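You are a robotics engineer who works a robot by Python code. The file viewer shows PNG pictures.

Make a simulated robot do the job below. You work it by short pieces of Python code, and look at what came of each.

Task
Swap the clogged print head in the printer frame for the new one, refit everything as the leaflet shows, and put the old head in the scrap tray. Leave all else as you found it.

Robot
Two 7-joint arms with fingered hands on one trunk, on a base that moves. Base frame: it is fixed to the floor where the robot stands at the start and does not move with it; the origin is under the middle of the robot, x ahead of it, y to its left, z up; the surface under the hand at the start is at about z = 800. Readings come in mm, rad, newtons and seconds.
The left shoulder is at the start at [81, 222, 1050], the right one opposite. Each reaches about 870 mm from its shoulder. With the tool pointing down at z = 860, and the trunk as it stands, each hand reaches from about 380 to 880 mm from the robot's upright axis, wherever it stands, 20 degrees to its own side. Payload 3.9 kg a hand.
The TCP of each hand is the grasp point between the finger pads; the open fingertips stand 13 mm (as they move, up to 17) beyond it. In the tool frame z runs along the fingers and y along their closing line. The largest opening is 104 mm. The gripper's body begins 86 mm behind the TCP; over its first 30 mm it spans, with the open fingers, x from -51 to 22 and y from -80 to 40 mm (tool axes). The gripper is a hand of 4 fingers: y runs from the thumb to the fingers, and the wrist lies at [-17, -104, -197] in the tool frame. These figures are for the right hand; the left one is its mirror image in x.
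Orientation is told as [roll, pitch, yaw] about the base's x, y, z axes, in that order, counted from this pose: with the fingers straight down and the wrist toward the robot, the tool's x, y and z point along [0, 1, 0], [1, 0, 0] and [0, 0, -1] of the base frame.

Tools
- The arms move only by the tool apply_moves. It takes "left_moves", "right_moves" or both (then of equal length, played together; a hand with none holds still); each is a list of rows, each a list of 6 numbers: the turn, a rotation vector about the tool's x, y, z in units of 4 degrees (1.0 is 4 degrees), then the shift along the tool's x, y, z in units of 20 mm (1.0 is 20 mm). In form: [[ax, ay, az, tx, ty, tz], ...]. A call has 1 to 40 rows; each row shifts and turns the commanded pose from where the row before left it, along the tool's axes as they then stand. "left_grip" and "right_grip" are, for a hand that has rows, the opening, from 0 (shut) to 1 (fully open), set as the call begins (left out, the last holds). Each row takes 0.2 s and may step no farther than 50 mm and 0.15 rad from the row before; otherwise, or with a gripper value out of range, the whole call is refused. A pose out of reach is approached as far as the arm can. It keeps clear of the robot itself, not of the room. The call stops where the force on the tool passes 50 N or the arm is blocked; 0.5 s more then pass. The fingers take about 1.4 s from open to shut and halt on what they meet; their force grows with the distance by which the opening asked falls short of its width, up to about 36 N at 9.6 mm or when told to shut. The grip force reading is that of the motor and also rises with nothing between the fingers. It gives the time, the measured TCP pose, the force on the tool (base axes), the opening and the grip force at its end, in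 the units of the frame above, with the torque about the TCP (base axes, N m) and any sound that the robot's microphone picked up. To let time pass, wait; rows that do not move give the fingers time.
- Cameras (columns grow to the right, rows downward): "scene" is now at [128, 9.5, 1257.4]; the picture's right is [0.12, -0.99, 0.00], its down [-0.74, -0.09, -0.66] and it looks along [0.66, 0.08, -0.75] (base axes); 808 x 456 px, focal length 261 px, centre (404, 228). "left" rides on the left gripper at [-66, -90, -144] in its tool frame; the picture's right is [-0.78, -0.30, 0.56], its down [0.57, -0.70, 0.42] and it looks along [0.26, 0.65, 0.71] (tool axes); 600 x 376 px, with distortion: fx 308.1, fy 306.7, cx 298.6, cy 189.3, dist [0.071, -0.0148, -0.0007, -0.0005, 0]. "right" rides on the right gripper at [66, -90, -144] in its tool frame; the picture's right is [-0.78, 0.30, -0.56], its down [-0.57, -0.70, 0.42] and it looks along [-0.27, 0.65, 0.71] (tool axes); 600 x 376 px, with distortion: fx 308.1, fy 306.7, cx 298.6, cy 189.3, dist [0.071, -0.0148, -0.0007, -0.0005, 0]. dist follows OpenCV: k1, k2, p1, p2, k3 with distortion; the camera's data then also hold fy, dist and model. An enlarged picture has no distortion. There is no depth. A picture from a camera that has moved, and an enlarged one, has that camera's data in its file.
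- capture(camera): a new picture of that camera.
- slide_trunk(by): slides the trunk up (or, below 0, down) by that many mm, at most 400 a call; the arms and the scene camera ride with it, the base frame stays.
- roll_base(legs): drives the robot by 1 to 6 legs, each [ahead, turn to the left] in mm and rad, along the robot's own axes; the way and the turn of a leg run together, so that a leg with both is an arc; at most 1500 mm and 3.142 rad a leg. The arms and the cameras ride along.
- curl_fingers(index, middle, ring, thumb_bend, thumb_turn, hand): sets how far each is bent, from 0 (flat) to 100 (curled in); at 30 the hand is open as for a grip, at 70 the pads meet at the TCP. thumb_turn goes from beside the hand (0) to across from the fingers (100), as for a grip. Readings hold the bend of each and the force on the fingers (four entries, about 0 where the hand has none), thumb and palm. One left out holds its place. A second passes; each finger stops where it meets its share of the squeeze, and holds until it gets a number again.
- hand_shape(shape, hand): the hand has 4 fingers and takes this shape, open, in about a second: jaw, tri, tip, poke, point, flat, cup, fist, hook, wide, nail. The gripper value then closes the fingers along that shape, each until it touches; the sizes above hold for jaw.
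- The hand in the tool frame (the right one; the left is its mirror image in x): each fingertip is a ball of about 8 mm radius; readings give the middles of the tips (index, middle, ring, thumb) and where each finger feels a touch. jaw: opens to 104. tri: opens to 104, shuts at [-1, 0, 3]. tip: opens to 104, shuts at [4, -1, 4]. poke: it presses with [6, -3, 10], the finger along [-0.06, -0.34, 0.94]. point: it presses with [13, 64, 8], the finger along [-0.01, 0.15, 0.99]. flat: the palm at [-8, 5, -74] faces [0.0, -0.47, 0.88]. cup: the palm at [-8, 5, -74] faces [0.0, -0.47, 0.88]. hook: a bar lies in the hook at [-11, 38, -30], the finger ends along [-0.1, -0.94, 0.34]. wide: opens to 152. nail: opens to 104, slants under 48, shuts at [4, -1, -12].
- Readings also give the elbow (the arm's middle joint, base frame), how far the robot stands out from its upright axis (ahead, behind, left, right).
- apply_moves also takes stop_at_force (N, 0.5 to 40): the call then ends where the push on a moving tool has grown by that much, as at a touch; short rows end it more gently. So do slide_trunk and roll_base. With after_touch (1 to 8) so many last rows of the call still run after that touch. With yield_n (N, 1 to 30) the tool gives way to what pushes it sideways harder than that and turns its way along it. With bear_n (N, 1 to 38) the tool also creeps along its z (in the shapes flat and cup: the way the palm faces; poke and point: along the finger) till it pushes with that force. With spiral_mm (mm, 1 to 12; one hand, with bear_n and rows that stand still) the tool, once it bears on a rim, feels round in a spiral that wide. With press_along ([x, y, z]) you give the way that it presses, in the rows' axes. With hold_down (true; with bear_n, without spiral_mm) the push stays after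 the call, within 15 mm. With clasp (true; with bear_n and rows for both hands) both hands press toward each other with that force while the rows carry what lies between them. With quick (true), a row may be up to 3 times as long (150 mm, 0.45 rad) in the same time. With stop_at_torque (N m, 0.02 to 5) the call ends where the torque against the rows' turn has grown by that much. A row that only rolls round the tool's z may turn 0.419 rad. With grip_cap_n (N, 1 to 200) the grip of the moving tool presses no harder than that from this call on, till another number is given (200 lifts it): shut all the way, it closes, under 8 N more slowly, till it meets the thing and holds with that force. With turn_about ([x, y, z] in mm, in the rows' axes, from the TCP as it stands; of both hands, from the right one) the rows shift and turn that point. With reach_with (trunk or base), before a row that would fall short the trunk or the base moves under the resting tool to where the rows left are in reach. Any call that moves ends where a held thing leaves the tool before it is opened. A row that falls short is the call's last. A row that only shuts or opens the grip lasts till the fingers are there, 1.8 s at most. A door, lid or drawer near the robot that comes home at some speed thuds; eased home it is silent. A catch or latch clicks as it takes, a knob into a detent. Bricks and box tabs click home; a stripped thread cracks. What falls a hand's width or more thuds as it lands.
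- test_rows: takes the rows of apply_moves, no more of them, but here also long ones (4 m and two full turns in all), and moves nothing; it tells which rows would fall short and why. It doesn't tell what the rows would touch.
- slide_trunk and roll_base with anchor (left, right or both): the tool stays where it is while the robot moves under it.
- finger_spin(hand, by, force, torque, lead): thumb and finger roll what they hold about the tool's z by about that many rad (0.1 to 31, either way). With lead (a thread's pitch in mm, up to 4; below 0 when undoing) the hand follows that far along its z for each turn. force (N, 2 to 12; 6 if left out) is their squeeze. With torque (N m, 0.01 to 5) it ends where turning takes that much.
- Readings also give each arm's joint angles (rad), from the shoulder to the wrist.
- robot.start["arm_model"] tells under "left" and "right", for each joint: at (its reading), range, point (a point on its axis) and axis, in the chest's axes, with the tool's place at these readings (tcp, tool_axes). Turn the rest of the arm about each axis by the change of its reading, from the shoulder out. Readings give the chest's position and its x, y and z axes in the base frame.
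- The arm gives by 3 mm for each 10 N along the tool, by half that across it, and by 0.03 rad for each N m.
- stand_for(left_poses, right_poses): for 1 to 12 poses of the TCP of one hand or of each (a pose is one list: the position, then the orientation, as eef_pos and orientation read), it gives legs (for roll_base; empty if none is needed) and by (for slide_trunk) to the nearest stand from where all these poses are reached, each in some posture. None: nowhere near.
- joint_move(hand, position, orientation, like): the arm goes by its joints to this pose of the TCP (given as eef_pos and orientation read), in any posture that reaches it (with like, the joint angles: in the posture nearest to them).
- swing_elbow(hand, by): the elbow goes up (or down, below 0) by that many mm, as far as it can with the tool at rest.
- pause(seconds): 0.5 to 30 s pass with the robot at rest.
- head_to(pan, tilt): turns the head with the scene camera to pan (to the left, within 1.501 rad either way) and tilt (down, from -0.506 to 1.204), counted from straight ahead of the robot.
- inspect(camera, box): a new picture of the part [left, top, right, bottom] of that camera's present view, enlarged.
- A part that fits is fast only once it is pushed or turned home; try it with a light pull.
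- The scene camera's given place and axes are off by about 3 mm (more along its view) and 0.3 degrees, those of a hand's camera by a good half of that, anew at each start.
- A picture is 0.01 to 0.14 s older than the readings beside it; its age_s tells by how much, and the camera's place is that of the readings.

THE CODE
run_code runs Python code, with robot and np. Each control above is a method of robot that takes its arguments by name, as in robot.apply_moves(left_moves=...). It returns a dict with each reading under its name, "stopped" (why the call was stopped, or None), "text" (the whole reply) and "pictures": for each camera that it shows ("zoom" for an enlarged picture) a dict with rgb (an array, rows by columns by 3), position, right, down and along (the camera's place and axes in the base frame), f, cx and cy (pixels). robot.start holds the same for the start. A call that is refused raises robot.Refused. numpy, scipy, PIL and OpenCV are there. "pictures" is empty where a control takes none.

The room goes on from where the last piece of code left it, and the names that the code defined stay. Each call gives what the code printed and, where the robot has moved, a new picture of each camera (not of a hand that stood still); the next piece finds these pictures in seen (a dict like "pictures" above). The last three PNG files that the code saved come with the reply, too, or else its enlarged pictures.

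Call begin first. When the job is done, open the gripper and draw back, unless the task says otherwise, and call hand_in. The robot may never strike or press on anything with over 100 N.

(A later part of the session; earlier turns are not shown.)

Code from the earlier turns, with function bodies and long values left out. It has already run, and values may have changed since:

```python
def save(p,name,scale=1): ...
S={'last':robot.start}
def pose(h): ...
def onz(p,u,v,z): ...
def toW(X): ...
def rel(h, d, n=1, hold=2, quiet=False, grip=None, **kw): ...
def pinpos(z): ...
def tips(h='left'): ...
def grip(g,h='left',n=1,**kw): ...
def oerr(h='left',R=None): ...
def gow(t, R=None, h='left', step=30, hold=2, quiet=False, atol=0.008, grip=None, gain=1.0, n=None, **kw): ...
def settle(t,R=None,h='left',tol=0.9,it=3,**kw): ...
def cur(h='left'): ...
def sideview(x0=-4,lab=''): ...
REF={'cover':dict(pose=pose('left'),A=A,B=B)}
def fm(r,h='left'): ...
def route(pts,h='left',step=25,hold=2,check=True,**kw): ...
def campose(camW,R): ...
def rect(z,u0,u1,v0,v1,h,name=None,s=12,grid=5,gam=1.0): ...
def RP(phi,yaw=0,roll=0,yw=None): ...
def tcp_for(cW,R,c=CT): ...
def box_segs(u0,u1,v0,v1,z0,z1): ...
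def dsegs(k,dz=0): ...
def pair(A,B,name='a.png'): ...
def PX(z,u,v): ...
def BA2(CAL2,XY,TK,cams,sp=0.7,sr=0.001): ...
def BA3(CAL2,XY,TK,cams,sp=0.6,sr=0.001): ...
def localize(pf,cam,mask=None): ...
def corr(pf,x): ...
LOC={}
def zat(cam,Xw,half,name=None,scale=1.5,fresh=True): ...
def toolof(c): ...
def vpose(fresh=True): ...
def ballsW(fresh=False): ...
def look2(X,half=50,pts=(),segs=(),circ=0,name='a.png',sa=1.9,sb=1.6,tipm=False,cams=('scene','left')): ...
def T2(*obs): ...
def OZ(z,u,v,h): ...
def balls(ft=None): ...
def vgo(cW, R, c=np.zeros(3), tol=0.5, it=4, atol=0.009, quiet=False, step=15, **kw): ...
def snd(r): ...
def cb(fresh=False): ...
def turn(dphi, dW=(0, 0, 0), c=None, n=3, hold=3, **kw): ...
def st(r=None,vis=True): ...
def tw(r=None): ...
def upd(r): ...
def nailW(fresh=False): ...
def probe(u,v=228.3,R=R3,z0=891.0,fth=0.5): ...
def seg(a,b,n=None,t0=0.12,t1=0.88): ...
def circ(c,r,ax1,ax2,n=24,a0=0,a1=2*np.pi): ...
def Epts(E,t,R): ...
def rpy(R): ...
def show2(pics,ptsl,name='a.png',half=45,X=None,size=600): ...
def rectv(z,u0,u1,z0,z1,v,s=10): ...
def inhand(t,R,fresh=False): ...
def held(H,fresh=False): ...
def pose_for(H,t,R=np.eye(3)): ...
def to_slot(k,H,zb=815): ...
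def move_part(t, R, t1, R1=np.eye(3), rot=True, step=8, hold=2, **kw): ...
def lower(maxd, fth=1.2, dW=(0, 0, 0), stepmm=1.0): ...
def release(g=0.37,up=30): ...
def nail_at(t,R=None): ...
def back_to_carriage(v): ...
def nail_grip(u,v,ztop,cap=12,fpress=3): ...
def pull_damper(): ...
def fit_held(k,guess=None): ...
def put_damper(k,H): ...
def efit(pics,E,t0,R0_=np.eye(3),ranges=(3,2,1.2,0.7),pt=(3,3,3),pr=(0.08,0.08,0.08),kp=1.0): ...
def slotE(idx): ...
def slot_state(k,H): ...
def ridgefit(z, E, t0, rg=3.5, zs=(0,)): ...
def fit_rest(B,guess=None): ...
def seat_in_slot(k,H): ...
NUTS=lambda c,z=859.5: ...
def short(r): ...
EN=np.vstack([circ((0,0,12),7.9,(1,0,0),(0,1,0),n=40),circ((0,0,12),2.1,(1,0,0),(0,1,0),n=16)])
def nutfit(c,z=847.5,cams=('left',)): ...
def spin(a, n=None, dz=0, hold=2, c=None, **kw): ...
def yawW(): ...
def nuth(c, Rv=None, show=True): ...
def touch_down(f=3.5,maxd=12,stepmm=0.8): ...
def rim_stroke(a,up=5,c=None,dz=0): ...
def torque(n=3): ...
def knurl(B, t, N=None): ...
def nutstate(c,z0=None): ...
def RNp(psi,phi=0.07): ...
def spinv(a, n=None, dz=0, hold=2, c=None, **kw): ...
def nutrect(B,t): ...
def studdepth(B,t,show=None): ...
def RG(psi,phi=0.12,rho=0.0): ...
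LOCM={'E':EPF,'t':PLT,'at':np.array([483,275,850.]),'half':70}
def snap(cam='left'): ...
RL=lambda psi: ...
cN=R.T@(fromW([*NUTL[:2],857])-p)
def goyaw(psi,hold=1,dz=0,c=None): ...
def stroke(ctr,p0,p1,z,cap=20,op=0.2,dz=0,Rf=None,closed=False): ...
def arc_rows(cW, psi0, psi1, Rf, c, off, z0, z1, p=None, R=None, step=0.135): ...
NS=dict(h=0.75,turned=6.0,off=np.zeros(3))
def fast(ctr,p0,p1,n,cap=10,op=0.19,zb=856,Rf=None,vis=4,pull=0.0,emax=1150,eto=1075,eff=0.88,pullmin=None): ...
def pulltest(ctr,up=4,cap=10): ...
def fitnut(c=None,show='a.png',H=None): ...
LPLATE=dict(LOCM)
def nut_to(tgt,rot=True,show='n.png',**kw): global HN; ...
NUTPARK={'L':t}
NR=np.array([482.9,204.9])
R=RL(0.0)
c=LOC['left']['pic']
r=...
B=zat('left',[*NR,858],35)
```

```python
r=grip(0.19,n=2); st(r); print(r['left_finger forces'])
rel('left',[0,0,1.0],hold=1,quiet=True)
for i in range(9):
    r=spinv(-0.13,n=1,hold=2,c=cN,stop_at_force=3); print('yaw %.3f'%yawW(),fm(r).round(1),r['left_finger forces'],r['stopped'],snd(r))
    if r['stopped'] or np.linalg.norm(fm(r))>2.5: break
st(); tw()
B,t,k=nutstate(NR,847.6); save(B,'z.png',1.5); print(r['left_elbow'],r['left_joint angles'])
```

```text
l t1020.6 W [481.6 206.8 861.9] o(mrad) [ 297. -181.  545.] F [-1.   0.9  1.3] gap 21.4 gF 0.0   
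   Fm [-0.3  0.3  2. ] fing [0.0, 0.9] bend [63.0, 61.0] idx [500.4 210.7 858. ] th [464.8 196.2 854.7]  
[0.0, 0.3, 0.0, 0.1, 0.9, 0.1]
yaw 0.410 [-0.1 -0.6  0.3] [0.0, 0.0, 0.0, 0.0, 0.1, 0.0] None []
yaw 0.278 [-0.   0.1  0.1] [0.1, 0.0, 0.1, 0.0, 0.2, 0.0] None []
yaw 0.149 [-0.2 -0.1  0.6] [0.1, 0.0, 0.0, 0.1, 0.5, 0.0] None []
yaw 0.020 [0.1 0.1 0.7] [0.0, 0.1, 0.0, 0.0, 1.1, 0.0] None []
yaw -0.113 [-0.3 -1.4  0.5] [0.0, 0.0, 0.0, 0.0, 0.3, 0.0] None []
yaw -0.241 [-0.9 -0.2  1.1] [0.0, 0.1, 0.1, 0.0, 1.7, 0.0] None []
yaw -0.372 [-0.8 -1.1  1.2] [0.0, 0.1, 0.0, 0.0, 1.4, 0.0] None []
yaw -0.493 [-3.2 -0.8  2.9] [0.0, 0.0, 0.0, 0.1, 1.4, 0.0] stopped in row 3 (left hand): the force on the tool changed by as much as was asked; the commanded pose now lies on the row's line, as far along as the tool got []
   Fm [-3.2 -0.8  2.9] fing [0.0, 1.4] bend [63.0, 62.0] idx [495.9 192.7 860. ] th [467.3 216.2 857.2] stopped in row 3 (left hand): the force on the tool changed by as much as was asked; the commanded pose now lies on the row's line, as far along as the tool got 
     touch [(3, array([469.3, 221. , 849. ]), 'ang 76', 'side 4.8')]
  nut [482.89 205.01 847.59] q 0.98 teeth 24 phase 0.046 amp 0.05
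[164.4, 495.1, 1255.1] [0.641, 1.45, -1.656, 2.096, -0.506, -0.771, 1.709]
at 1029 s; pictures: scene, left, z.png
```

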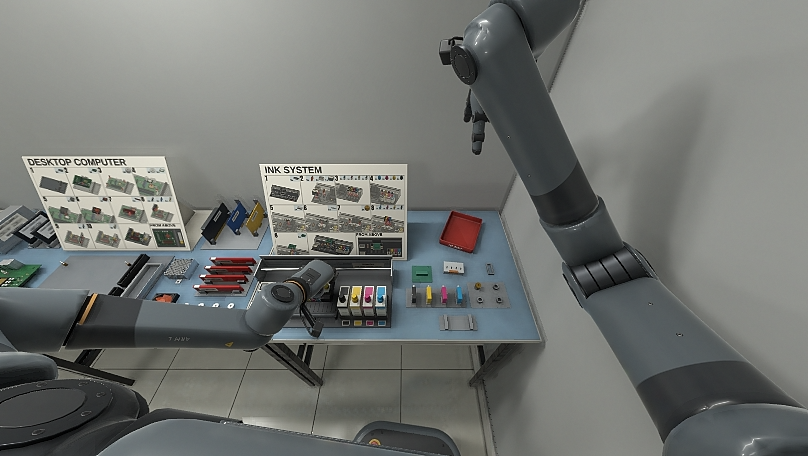

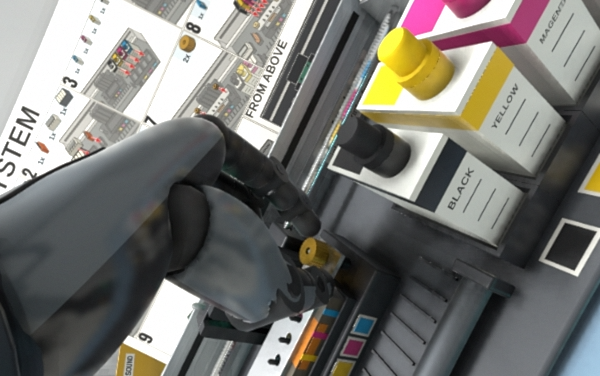

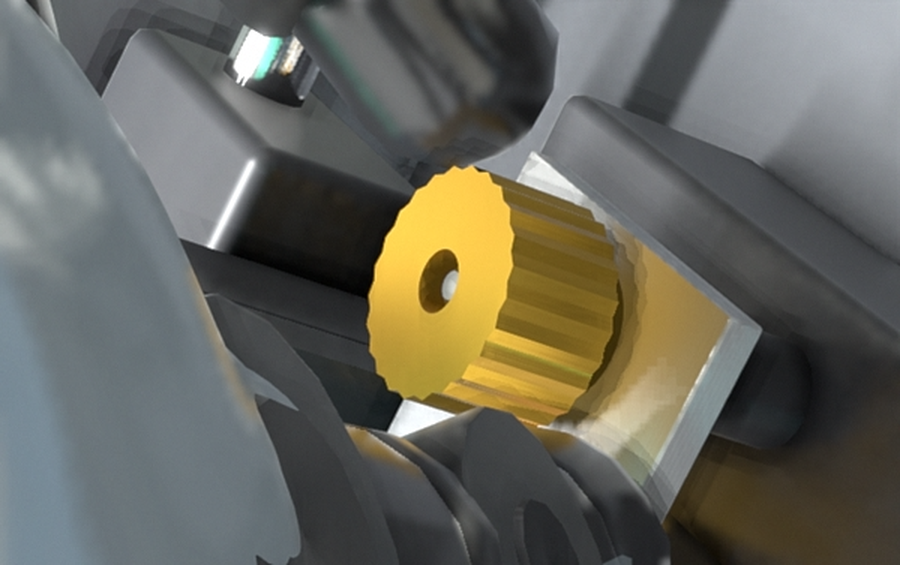

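```python
spinv(0.2,c=cN,dz=1.0,hold=2); NS.update(h=0.05,turned=0.5,off=np.zeros(3))
ok=fast(NR,-0.3,0.55,2,cap=16,zb=857.2,vis=1,emax=1200,eto=1120)
if ok is True: ok=fast(NR,-0.3,0.55,8,cap=10,zb=857.2,vis=4,emax=1260,eto=1120)
r=S['last']; print(r['left_elbow'],r['left_joint angles'],r['chest position'])
goyaw(-0.3,dz=0.8,hold=2); B,t,k=nutstate(NR,847.6+NS['h']); save(B,'z.png',1.5)
```

```text
1.4 h0.13 F0 [-0.2  0.3  0.3] gap 10.0 9.4 F [ 2.  -1.   0.1] T 0.008 fing [15.9, 13.2] sw  
  2.2 h0.22 F0 [-0.1  0.4  0.5] gap 5.7 5.4 F [ 1.5 -0.8  0.5] T -0.051 fing [16.9, 15.3]   
  3.1 h0.30 F0 [-0.2 -0.5  0.2] gap 9.1 9.6 F [ 0.7 -0.2  0.7] T -0.031 fing [9.7, 9.0]   
  3.9 h0.38 F0 [ 0.   0.  -0.1] gap 9.7 10.6 F [ 2.4 -0.3  0.8] T -0.003 fing [10.0, 7.5]   
  4.8 h0.47 F0 [-0.5 -0.6  0.3] gap 10.1 10.6 F [ 0.3 -1.2  0.4] T -0.029 fing [4.0, 4.1]   
  5.6 h0.55 F0 [-0.  -0.2 -0.1] gap 9.2 9.3 F [-0.2  0.2  0.8] T -0.010 fing [4.6, 4.9]   
  6.4 h0.63 F0 [-0.  -0.1 -0.3] gap 10.5 10.1 F [ 1.4 -0.8  0.4] T 0.019 fing [10.1, 8.8]   
  7.3 h0.72 F0 [-0.2 -0.2  0.3] gap 8.6 8.7 F [ 1.7 -0.7  0.7] T -0.001 fing [10.2, 8.6]   
  8.1 h0.80 F0 [ 0.3 -0.6  0. ] gap 11.5 12.6 F [ 0.6 -0.2  0.9] T -0.041 fing [4.5, 4.2]   
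  9.0 h0.88 F0 [0.1 0.1 1. ] gap 12.0 10.4 F [-1.7  0.2  0.4] T -0.038 fing [4.1, 5.9]   
[91.4, 347.1, 1026.8] [-0.007, 0.51, -0.714, 1.887, -0.487, -1.679, 1.325] [-0.3, -0.1, 1289.7]
  nut [482.87 205.01 848.56] q 0.96 teeth 24 phase 0.168 amp 0.05
at 1112 s; pictures: scene, left, z.png
```

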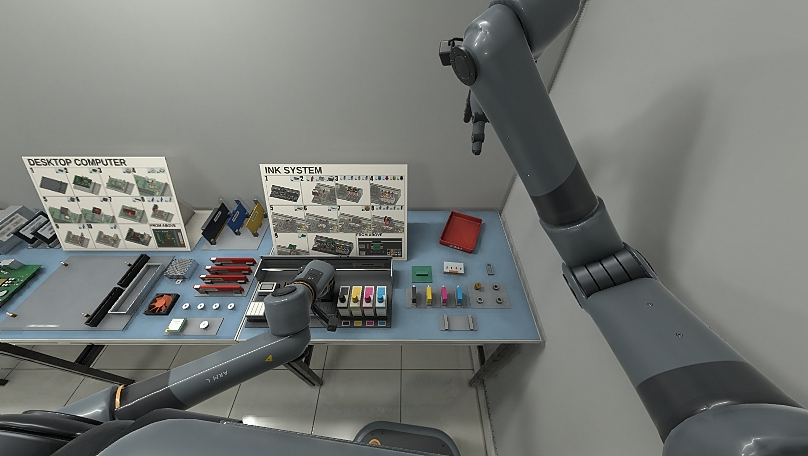

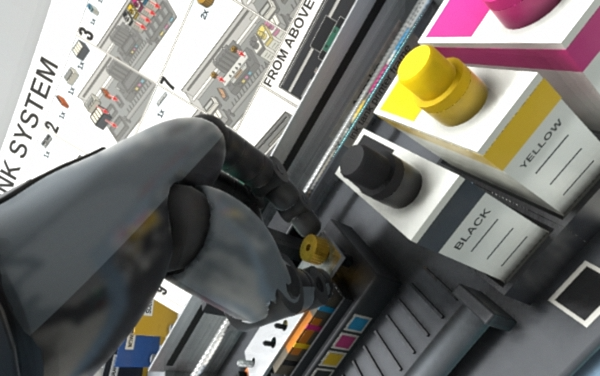

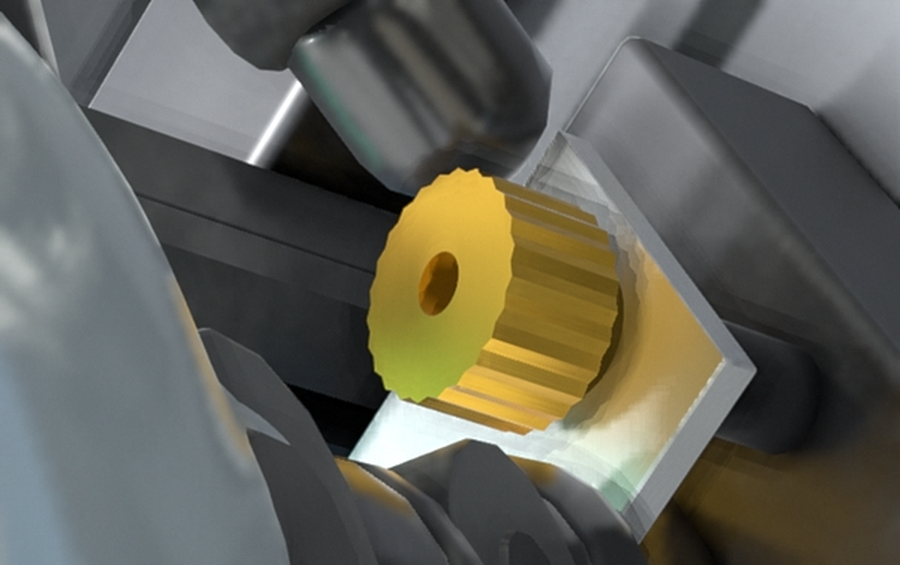

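```python
NS['h']=0.96
for j in range(2):
    ok=fast(NR,-0.3,0.55,9,cap=10,zb=856.6,vis=5,emax=1260,eto=1120,eff=0.95)
    r=S['last']; print(r['left_elbow'],r['left_joint angles'],r['chest position'])
    if ok is not True: break
    goyaw(-0.3,dz=0.8,hold=2); B,t,k=nutstate(NR,847.6+NS['h'])
    if r['left_elbow'][2]<1010: upd(robot.swing_elbow(hand='left',by=80))
save(B,'z.png',1.5)
```

```text
9.8 h1.05 F0 [-0.2  0.1  0.3] gap 8.5 7.1 F [-0.  -0.5  0.1] T -0.009 fing [8.3, 8.3]   
 10.7 h1.14 F0 [ 0.1 -0.4 -0.3] gap 9.0 7.9 F [ 2.3 -0.8  0.6] T 0.018 fing [11.5, 9.5]   
 11.5 h1.23 F0 [-0.2 -0.2 -0.1] gap 10.6 10.0 F [2.7 0.4 0.2] T 0.006 fing [10.8, 7.8]   
 12.4 h1.32 F0 [ 0.2 -0.3 -0.4] gap 12.9 11.7 F [-0.5 -0.5  0.2] T 0.001 fing [8.2, 8.8]   
 13.2 h1.41 F0 [ 0.1 -0.4  0.5] gap 10.4 12.8 F [ 1.  -1.   0.4] T 0.010 fing [4.5, 4.3]   
 14.1 h1.50 F0 [-0.3 -0.1  0.4] gap 13.6 11.1 F [-0.6 -0.4  0.4] T -0.069 fing [8.2, 9.2]   
 14.9 h1.59 F0 [ 0.  -0.2 -0. ] gap 9.2 11.2 F [ 0.7 -0.3  0.2] T 0.009 fing [9.3, 9.2]   
 15.8 h1.68 F0 [-0.4 -0.1  0. ] gap 12.0 8.6 F [ 1.1 -1.2  0.2] T -0.030 fing [4.7, 3.5]   
 16.6 h1.77 F0 [ 0.  -0.3 -0.2] gap 10.8 12.7 F [ 0.9 -0.8  0.3] T -0.020 fing [4.6, 3.8]   
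[89.1, 344.0, 1024.0] [-0.009, 0.501, -0.714, 1.887, -0.499, -1.681, 1.323] [-0.4, -0.8, 1289.5]
  nut [482.78 205.17 849.4 ] q 0.98 teeth 24 phase 0.053 amp 0.06
 17.5 h1.86 F0 [-0.1 -0.2  0.4] gap 11.3 10.3 F [-0.7  0.5 -0. ] T -0.020 fing [8.5, 9.9]   
 18.3 h1.95 F0 [-0.  -0.4 -0.1] gap 7.9 9.5 F [ 1.5 -2.1 -0.1] T -0.030 fing [11.2, 10.2]   
 19.2 h2.04 F0 [-0.3 -0.4 -0.2] gap 9.5 10.9 F [ 1.4 -1.9 -0.1] T 0.010 fing [9.5, 9.5]   
 20.1 h2.13 F0 [-0.1 -0.5  0.3] gap 7.9 7.8 F [ 0.7 -1.5  1.1] T -0.069 fing [10.8, 10.1]   
 20.9 h2.22 F0 [-0.  -0.4  0.1] gap 6.8 5.6 F [ 0.5 -0.3  0. ] T -0.020 fing [5.4, 4.9]   
 21.8 h2.31 F0 [-0.4 -0.   0.1] gap 9.0 9.5 F [ 0.1 -0.7  0. ] T -0.019 fing [9.9, 9.8]   
 22.6 h2.40 F0 [0.2 0.  0.1] gap 10.3 9.9 F [0.6 0.  0.4] T -0.021 fing [9.8, 10.0]   
 23.5 h2.49 F0 [ 0.1 -0.4  0.1] gap 12.4 10.3 F [ 3.7 -2.   0.1] T -0.013 fing [10.4, 6.8]   
 24.3 h2.58 F0 [-0.  -0.1 -0.1] gap 8.9 5.4 F [ 0.2 -0.3  0. ] T -0.030 fing [11.0, 11.3]   
[85.2, 345.3, 1024.4] [-0.016, 0.496, -0.705, 1.89, -0.499, -1.674, 1.316] [0.8, -0.6, 1288.5]
  nut [482.88 204.98 849.98] q 0.98 teeth 24 phase 0.005 amp 0.05
at 1247 s; pictures: scene, z.png
```

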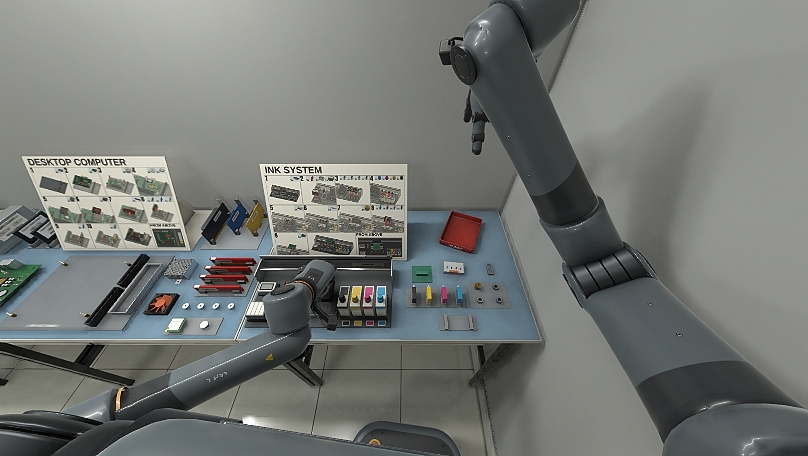

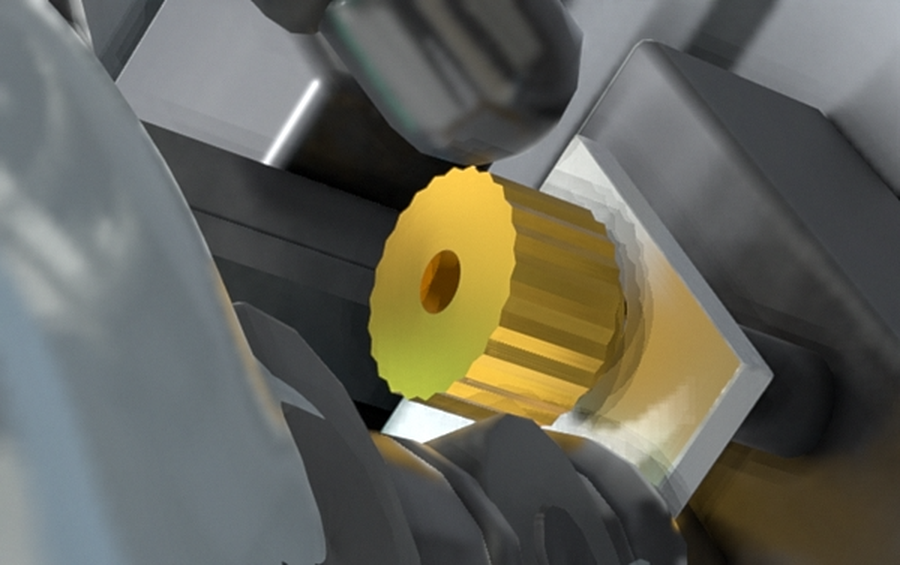

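```python
NS['h']=2.45
def last_stroke(ctr,p0,p1,z,cap=10):
    goyaw(p0,dz=0.5); vgo([*ctr,z],RL(p0),c=cN,it=2,tol=0.6,quiet=True,stop_at_force=6)
    r=upd(robot.apply_moves(left_moves=[[0]*6]*3,left_grip=0.0,grip_cap_n=cap)); print('gap',r['left_finger_gap'],end=' '); st(r); z0=cur()[2]
    r=spinv(p1-p0,c=cN,hold=3,dz=1.2); fs=[round(float(fm(r)[2]),1)]
    while fm(r)[2]>-2.0 and cur()[2]-z0<3.5:
        r=rel('left',[0,0,1.0],hold=3,quiet=True); fs.append(round(float(fm(r)[2]),1))
    print('  pull',fs,'dz %.1f'%(cur()[2]-z0),'gap',r['left_finger_gap'],[r['left_finger forces'][k] for k in (0,4)],r['stopped'] or '')
    if fm(r)[2]>-2.0: return True
    rel('left',[0,0,z0-cur()[2]],hold=1,quiet=True); upd(robot.apply_moves(left_moves=[[0]*6]*1,left_grip=0.19)); return False
for i in range(7):
    if last_stroke(NR,-0.3,0.5,857.5): break
t,Rn,q=fitnut(); st(); tw()
```

```text
gap 14.6    Fm [-0.2 -0.3  0.8] fing [3.0, 3.3] bend [67.0, 64.0] idx [493.5 195.9 859. ] th [470.1 211.5 858.7]  
  pull [-0.5, -2.3] dz 1.2 gap 13.1 [7.7, 6.9] 
gap 10.7    Fm [-0.  -0.9  0.2] fing [8.2, 8.0] bend [68.0, 65.0] idx [491.7 195.6 859.6] th [469.1 211.2 858.7]  
  pull [0.2, -1.1, -2.3] dz 1.2 gap 9.9 [10.4, 8.3] 
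gap 6.5    Fm [-0.5 -0.9  1.1] fing [7.2, 6.8] bend [66.0, 67.0] idx [493.6 197.1 858.1] th [470.6 211.8 857.8]  
  pull [-2.1] dz -0.1 gap 8.3 [10.9, 9.9] 
gap 13.5    Fm [-0.7  0.1  0.9] fing [3.9, 5.2] bend [67.0, 65.0] idx [494.3 196.7 859.1] th [469.5 211.3 859.1]  
  pull [-0.8, -0.6, -2.3] dz 1.6 gap 11.0 [7.4, 7.8] 
gap 12.2    Fm [-1.  -0.3  0.5] fing [5.5, 7.2] bend [68.0, 65.0] idx [492.  195.8 858.7] th [470.8 212.  858.4]  
  pull [-0.1, -0.1, -0.6] dz 3.9 gap 9.5 [9.4, 10.1] 
  nut [483.4 205.7 852.4] [32.  3.  0.] q 0.73 rel [ 0.   1.8 -8.4]
   Fm [-0.9  0.2 -0.6] fing [9.4, 10.1] bend [68.0, 67.0] idx [495.9 204.4 861.5] th [469.6 200.5 861.2]  
     touch [(0, array([491. , 204. , 861.7]), 'ang -2', 'side -0.4'), (3, array([476.2, 200.7, 860.8]), 'ang 4', 'side 0.2')]
at 1297 s; pictures: scene, left, a.png
```

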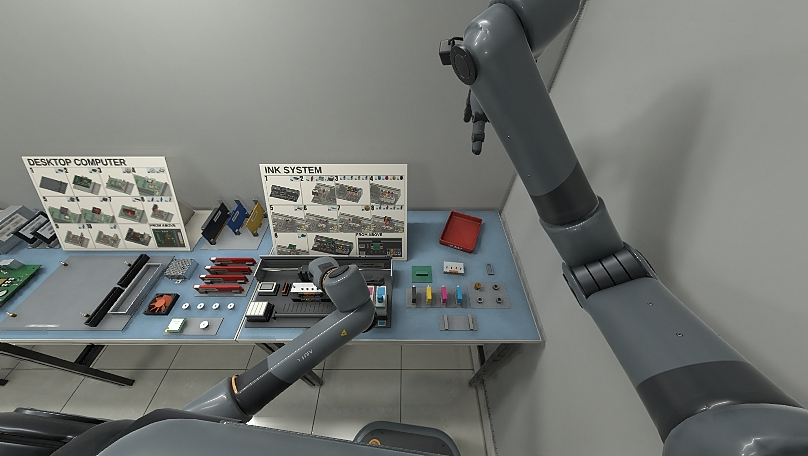

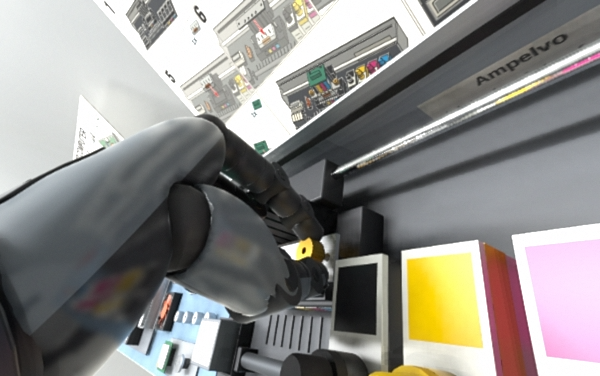

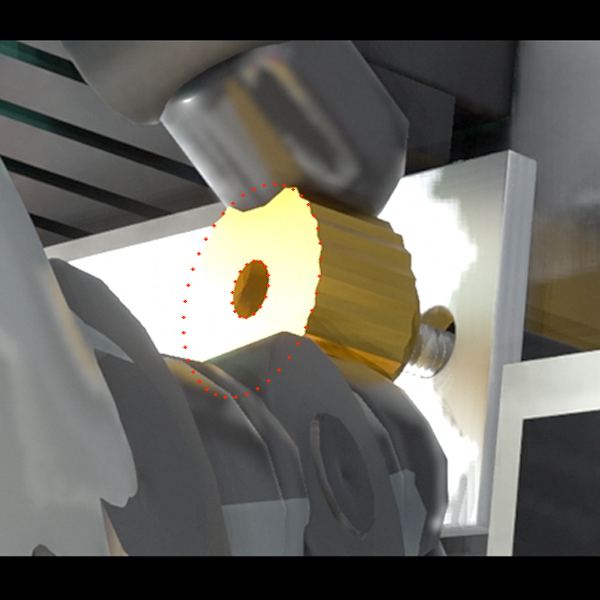

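```python
for i in range(5):
    r=rel('left',[0,0,2.0],hold=2,quiet=True); print(cur().round(1),fm(r).round(1),r['left_finger_gap'],r['stopped'],snd(r))
    if fm(r)[2]<-2.5: break
else:
    rel('left',[0,0,45],n=5,hold=2); t,Rn,q=fitnut(); HN=inhand(t,Rn)
    R=RL(-0.3); PK=np.array([392,-48.])
    LOCM['E']=None
    route([(cur()+[0,0,30],pose('left')[1]),([450,100,955],RL(0.0)),([410,-30,935],R),(tcp_for([*PK,850],R,cN),R)],step=20)
    t,Rn,q=fitnut(H=HN,show='n.png'); print(LOC['left']['n']); st()
```

```text
[483.1 205.4 867.8] [-0.3  0.  -0.6] 9.5 None []
[481.  206.4 869. ] [-0.7 -0.1 -0.5] 9.5 None []
[483.6 206.2 871.1] [-0.1 -0.4  0. ] 9.6 None []
[480.7 206.4 872.9] [ 0.6 -0.3 -0. ] 9.6 None []
[480.7 206.5 876.2] [-0.  -0.1  0.1] 9.6 None []
l t1302.0 W [481.5 206.6 920.6] o(mrad) [ 298. -172.  501.] F [ 0.2 -0.9 -0.2] gap 9.6 gF 10.2   
  nut [482.8 205.1 907.9] [-9. -8.  0.] q 0.80 rel [ 0.1  0.2 -7.6]
l t1306.5 W [392.7 -47.5 854.8] o(mrad) [ 299. -181. -299.] F [0.3 0.1 0.3] gap 9.5 gF 9.7   
  elbow [117.3, 297.2, 1011.1] [0.122, 0.368, -1.251, 1.878, -0.644, -1.457, 1.103]
  nut [392.5 -48.3 842.7] [ -11.  -20. -799.] q 0.82 rel [ 0.3  0.  -7.6]
0
   Fm [ 0.2 -0.6 -0.3] fing [9.6, 9.6] bend [67.0, 67.0] idx [401.3 -57.1 851.1] th [380.6 -42.7 850.9]
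at 1307 s; pictures: scene, left, a.png, n.png
```

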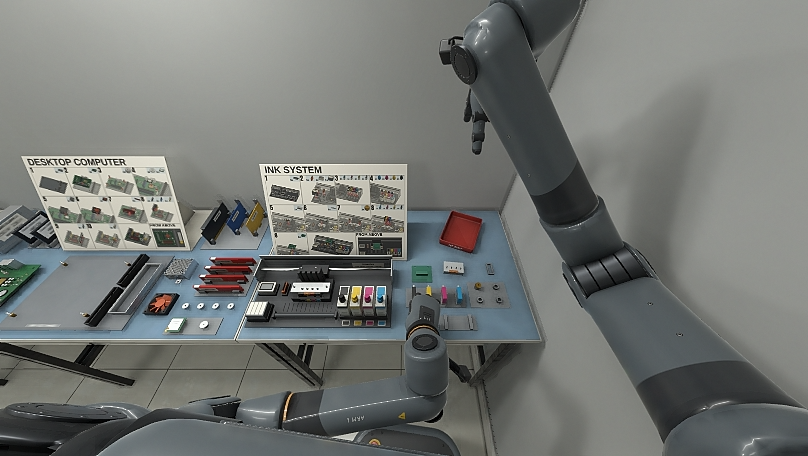

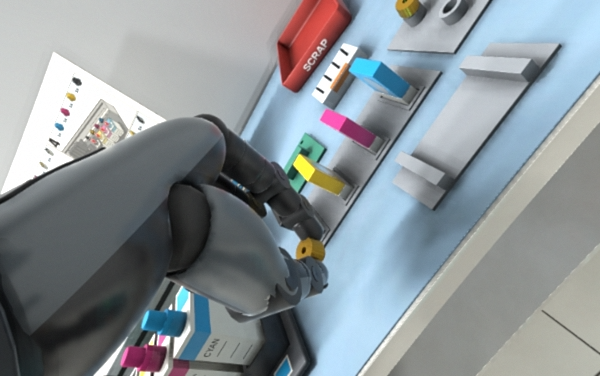

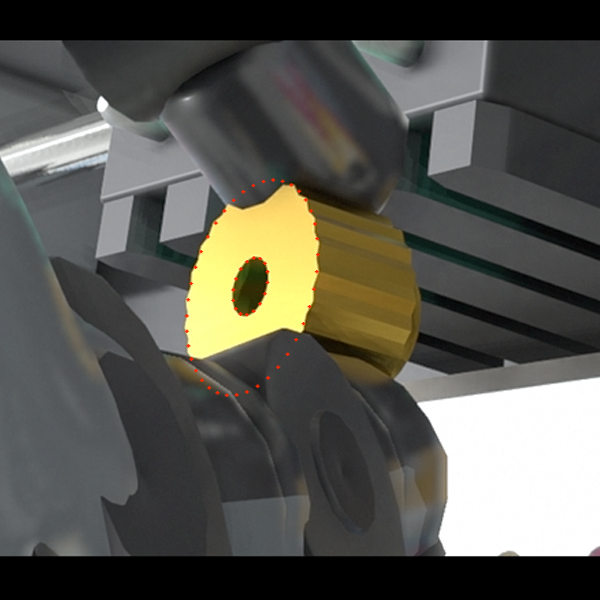

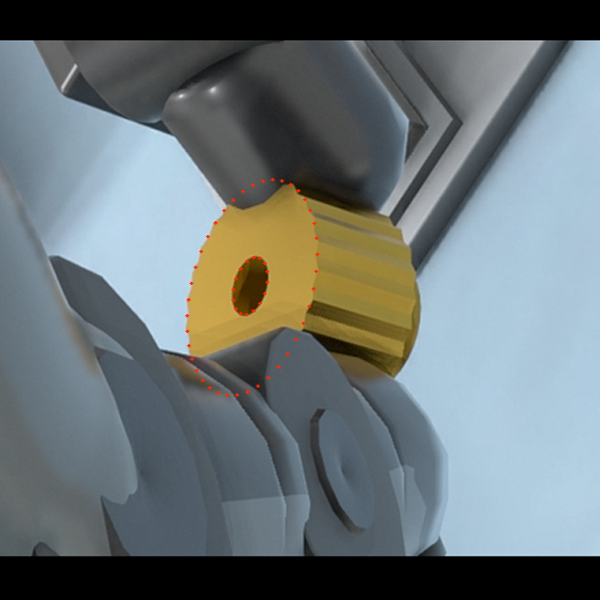

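```python
r=rel('left',[0,0,-34],n=8,hold=2,stop_at_force=3)
if not r['stopped']: r=lower(12,fth=1.0,stepmm=1.0)
st(r); tw(); t,Rn,q=fitnut(H=HN,show='n.png'); print(LOC['left']['n'],r['left_finger forces'])
```

```text
l t1308.7 W [394.4 -47.4 822.1] o(mrad) [ 301. -181. -299.] F [-0.9  0.5  0.7] gap 9.5 gF 10.0   
  lowered 7.0 F [-0.5  0.1  2.6] []
   Fm [-0.5  0.1  2.6] fing [9.8, 12.4] bend [67.0, 67.0] idx [402.5 -58.2 810.9] th [381.7 -42.2 809.9]  
     touch [(0, array([400.2, -55.1, 811.3]), 'ang -12', 'side 3.1'), (3, array([385.5, -45.5, 808.5]), 'ang 21', 'side -3.3')]
  nut [391.4 -49.8 803.9] [19. 29.  0.] q 0.82 rel [-1.9 -0.3 -6.1]
0 [9.8, 0.0, 0.0, 0.0, 12.4, 0.0]
at 1316 s; pictures: scene, left, n.png
```

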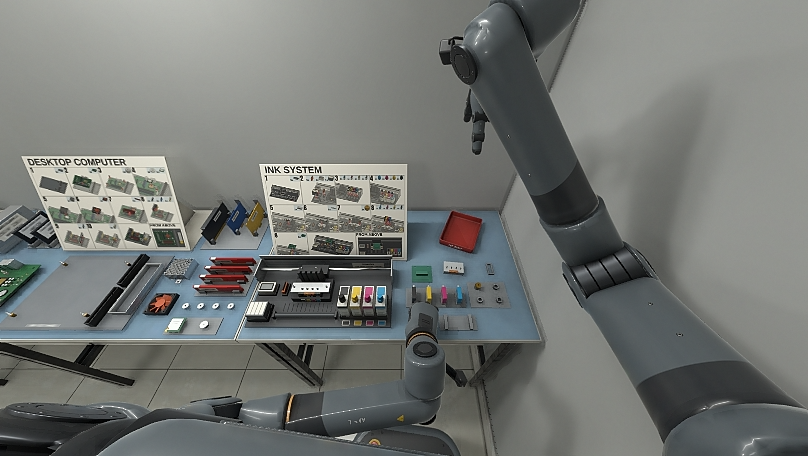

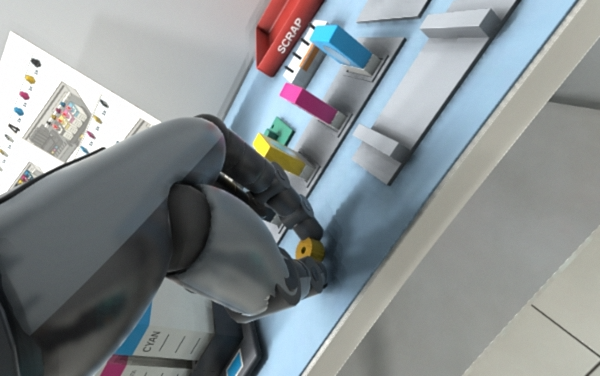

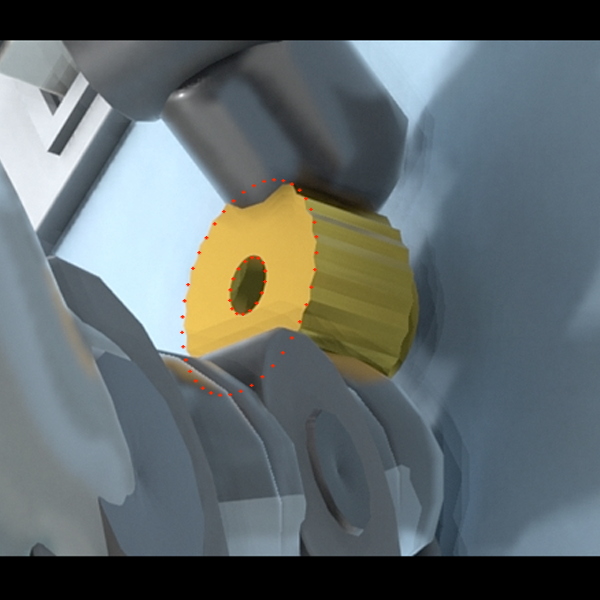

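```python
REF['nutR_put']=(cur(),pose('left')[1])
r=grip(0.17,n=2); st(r); print(r['left_finger forces'])
rel('left',[0,0,2],hold=1,grip=0.22); rel('left',[0,0,28],n=5,hold=2)
B=zat('left',[392,-48,807],30)
res=[efit([B],EN,[393+du,-48+dv,801],pt=(2,2,0.01),pr=(.001,)*3,ranges=(1.5,0.8,0.5)) for du in (-4,-2,0,2,4) for dv in (-4,-2,0,2,4)]
t,_,q=max(res,key=lambda o:o[2]); print(t.round(1),q); NUTPARK['R']=(t,np.eye(3))
show2([B],[Epts(EN,t,np.eye(3))],X=t+[0,0,6],half=22,name='n.png')
```

```text
l t1317.0 W [393.  -46.8 815.9] o(mrad) [ 301. -181. -299.] F [0.8 0.5 3.1] gap 19.0 gF 0.0   
   Fm [ 0.8 -0.2  2.5] fing [0.1, 3.2] bend [65.0, 63.0] idx [406.9 -58.6 811.9] th [379.8 -41.3 810.8]  
[0.1, 0.1, 0.1, 0.1, 3.2, 0.0]
l t1317.9 W [393.3 -46.8 819.3] o(mrad) [ 301. -179. -299.] F [ 2.  -0.7  4.1] gap 26.0 gF 0.0   
l t1319.5 W [393.5 -47.  844.5] o(mrad) [ 299. -179. -299.] F [-0.2  0.3 -0.9] gap 25.3 gF 0.1   
[393.5 -52.2 801. ] 1.0
at 1320 s; pictures: scene, left, n.png
```

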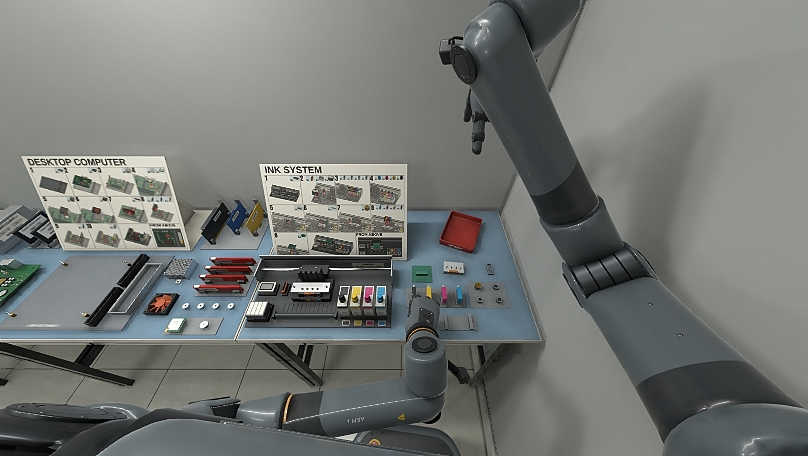

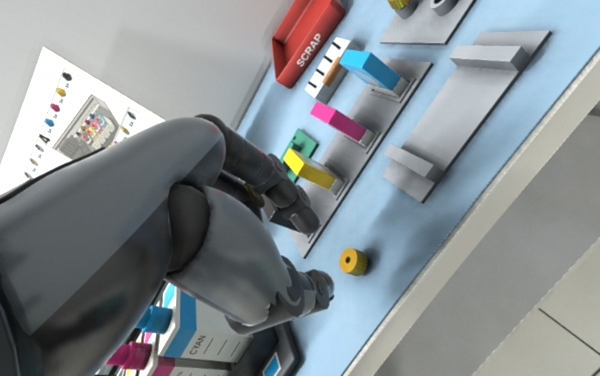

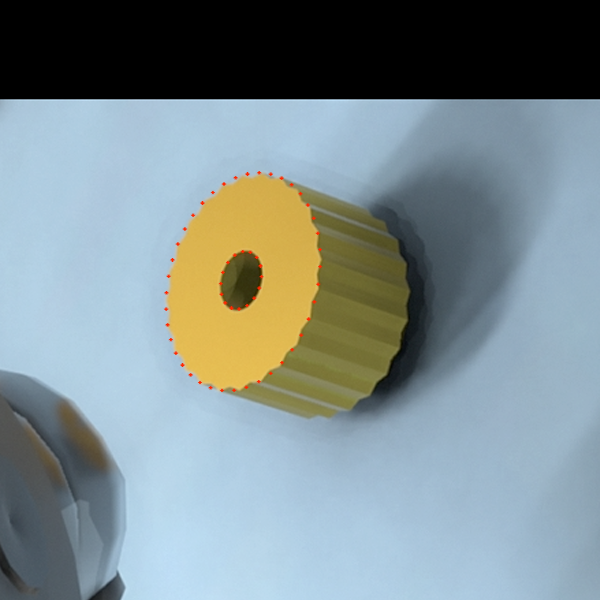

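```python
LOCM.update(LPLATE)
RQ=RG(-np.pi/2,0,0)
route([([400,-45,900],RL(-0.3)),([420,0,950],RG(-0.5,0.1,0.15)),([470,150,965],RG(-1.0,0,0)),([483,250,950],RQ)],step=25)
r=upd(robot.hand_shape(shape='wide',hand='left')); print(r['left_finger_gap'],r['left_fingertips'],r['left_bend'])
for g in (0.9,0.8,0.72,0.65):
    r=upd(robot.apply_moves(left_moves=[[0]*6]*3,left_grip=g,grip_cap_n=10)); print(g,r['left_finger_gap'],r['left_fingertips'],r['left_bend'])
r=upd(robot.apply_moves(left_moves=[[0]*6]*3,left_grip=0.78))
A,B=look2([483,250,860],half=110)
```

```text
l t1323.8 W [481.9 250.  951.4] o(mrad) [   -1.    -3. -1573.] F [ 0.1  0.2 -0.4] gap 25.3 gF 0.1   
  elbow [120.4, 497.8, 1222.2] [0.133, 1.353, -0.332, 1.969, 1.871, -1.131, -1.114]
142.8 [[-14.2, 81.3, -12.7], [11.4, 82.1, -11.5], [36.5, 79.2, -14.1], [-0.5, -79.0, -9.2]] [15.0, 17.0, 16.0, 0.0, 96.0]
0.9 136.0 [[-14.4, 75.7, -7.8], [11.3, 75.6, -6.0], [37.4, 76.9, -9.9], [-0.1, -76.9, -8.3]] [20.0, 21.0, 18.0, 0.0, 96.0]
0.8 121.6 [[-12.7, 66.8, -2.4], [11.1, 69.1, -0.8], [36.4, 68.4, -5.2], [-0.6, -67.4, -3.8]] [26.0, 25.0, 24.0, 0.0, 97.0]
0.72 107.0 [[-12.6, 58.5, 2.8], [11.1, 61.4, 2.5], [35.4, 62.7, -2.3], [-0.4, -61.4, -0.4]] [30.0, 29.0, 28.0, 37.0, 97.0]
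0.65 93.5 [[-12.1, 55.0, 3.8], [10.3, 55.9, 3.9], [35.4, 58.0, 0.4], [0.2, -56.5, 1.3]] [33.0, 33.0, 32.0, 35.0, 98.0]
  loc n 257 -79 vTCP [480.8 249.7 950.6] balls [array([469.3, 184.3, 947.8]), array([480.1, 315.1, 949.2])]
at 1332 s; pictures: scene, left, a.png
```

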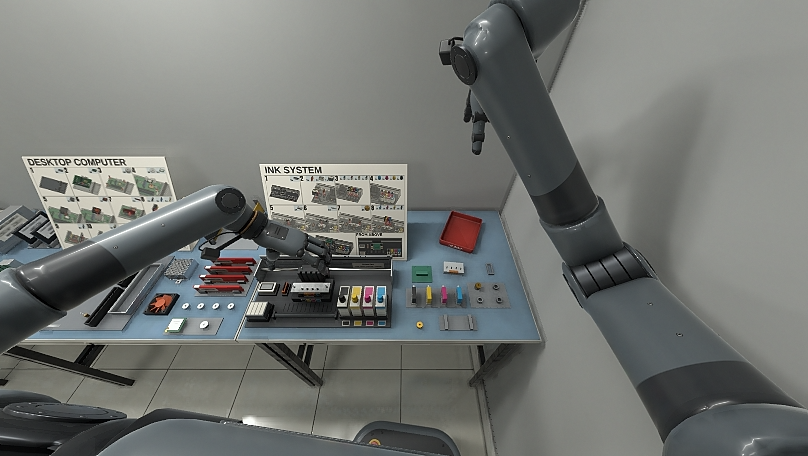

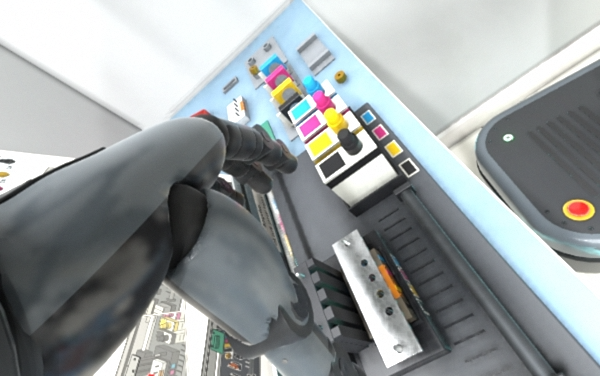

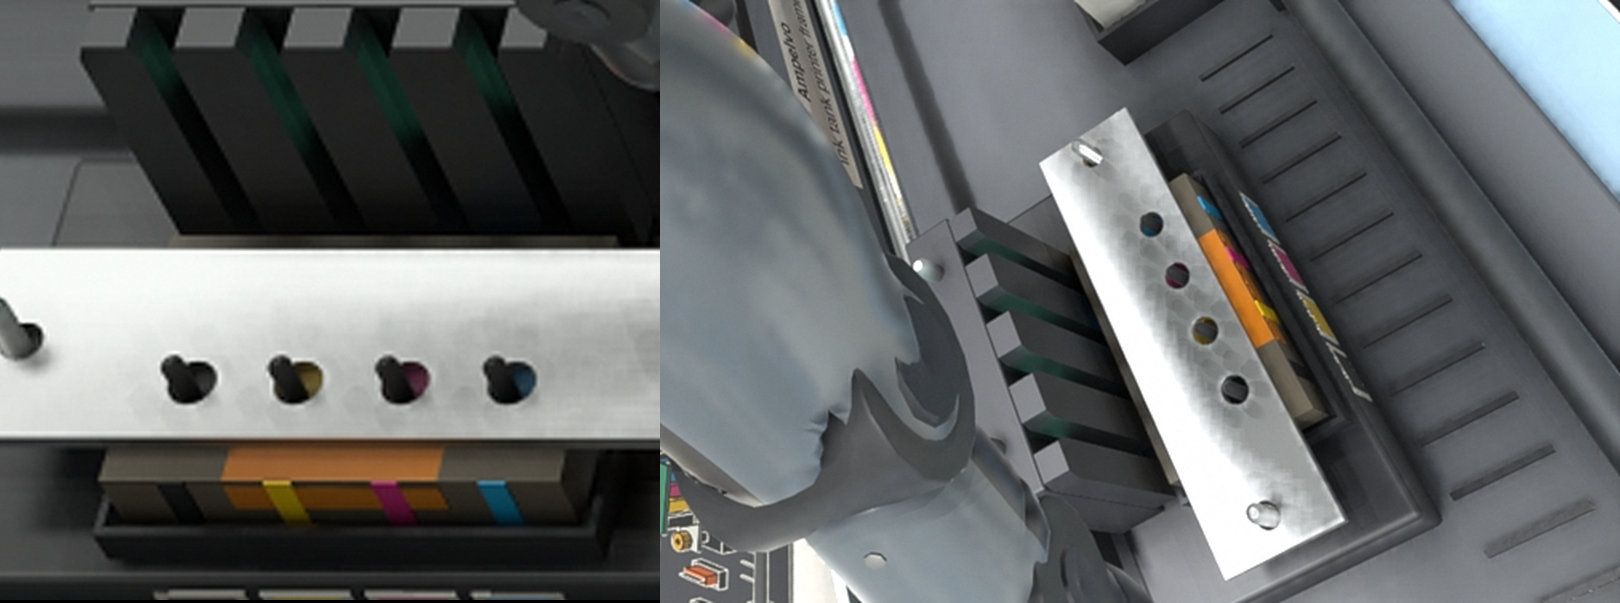

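```python
A=zat('scene',[404,-155,803],65); save(A,'s.png',1.6); A['scale']=1.6
A2=zat('scene',[480,325,825],65); save(A2,'s2.png',1.6); A2['scale']=1.6
B=zat('left',[480,325,825],65); save(B,'s3.png',1.6); B['scale']=1.6
```

```text
at 1332 s; pictures: s.png, s2.png, s3.png
```

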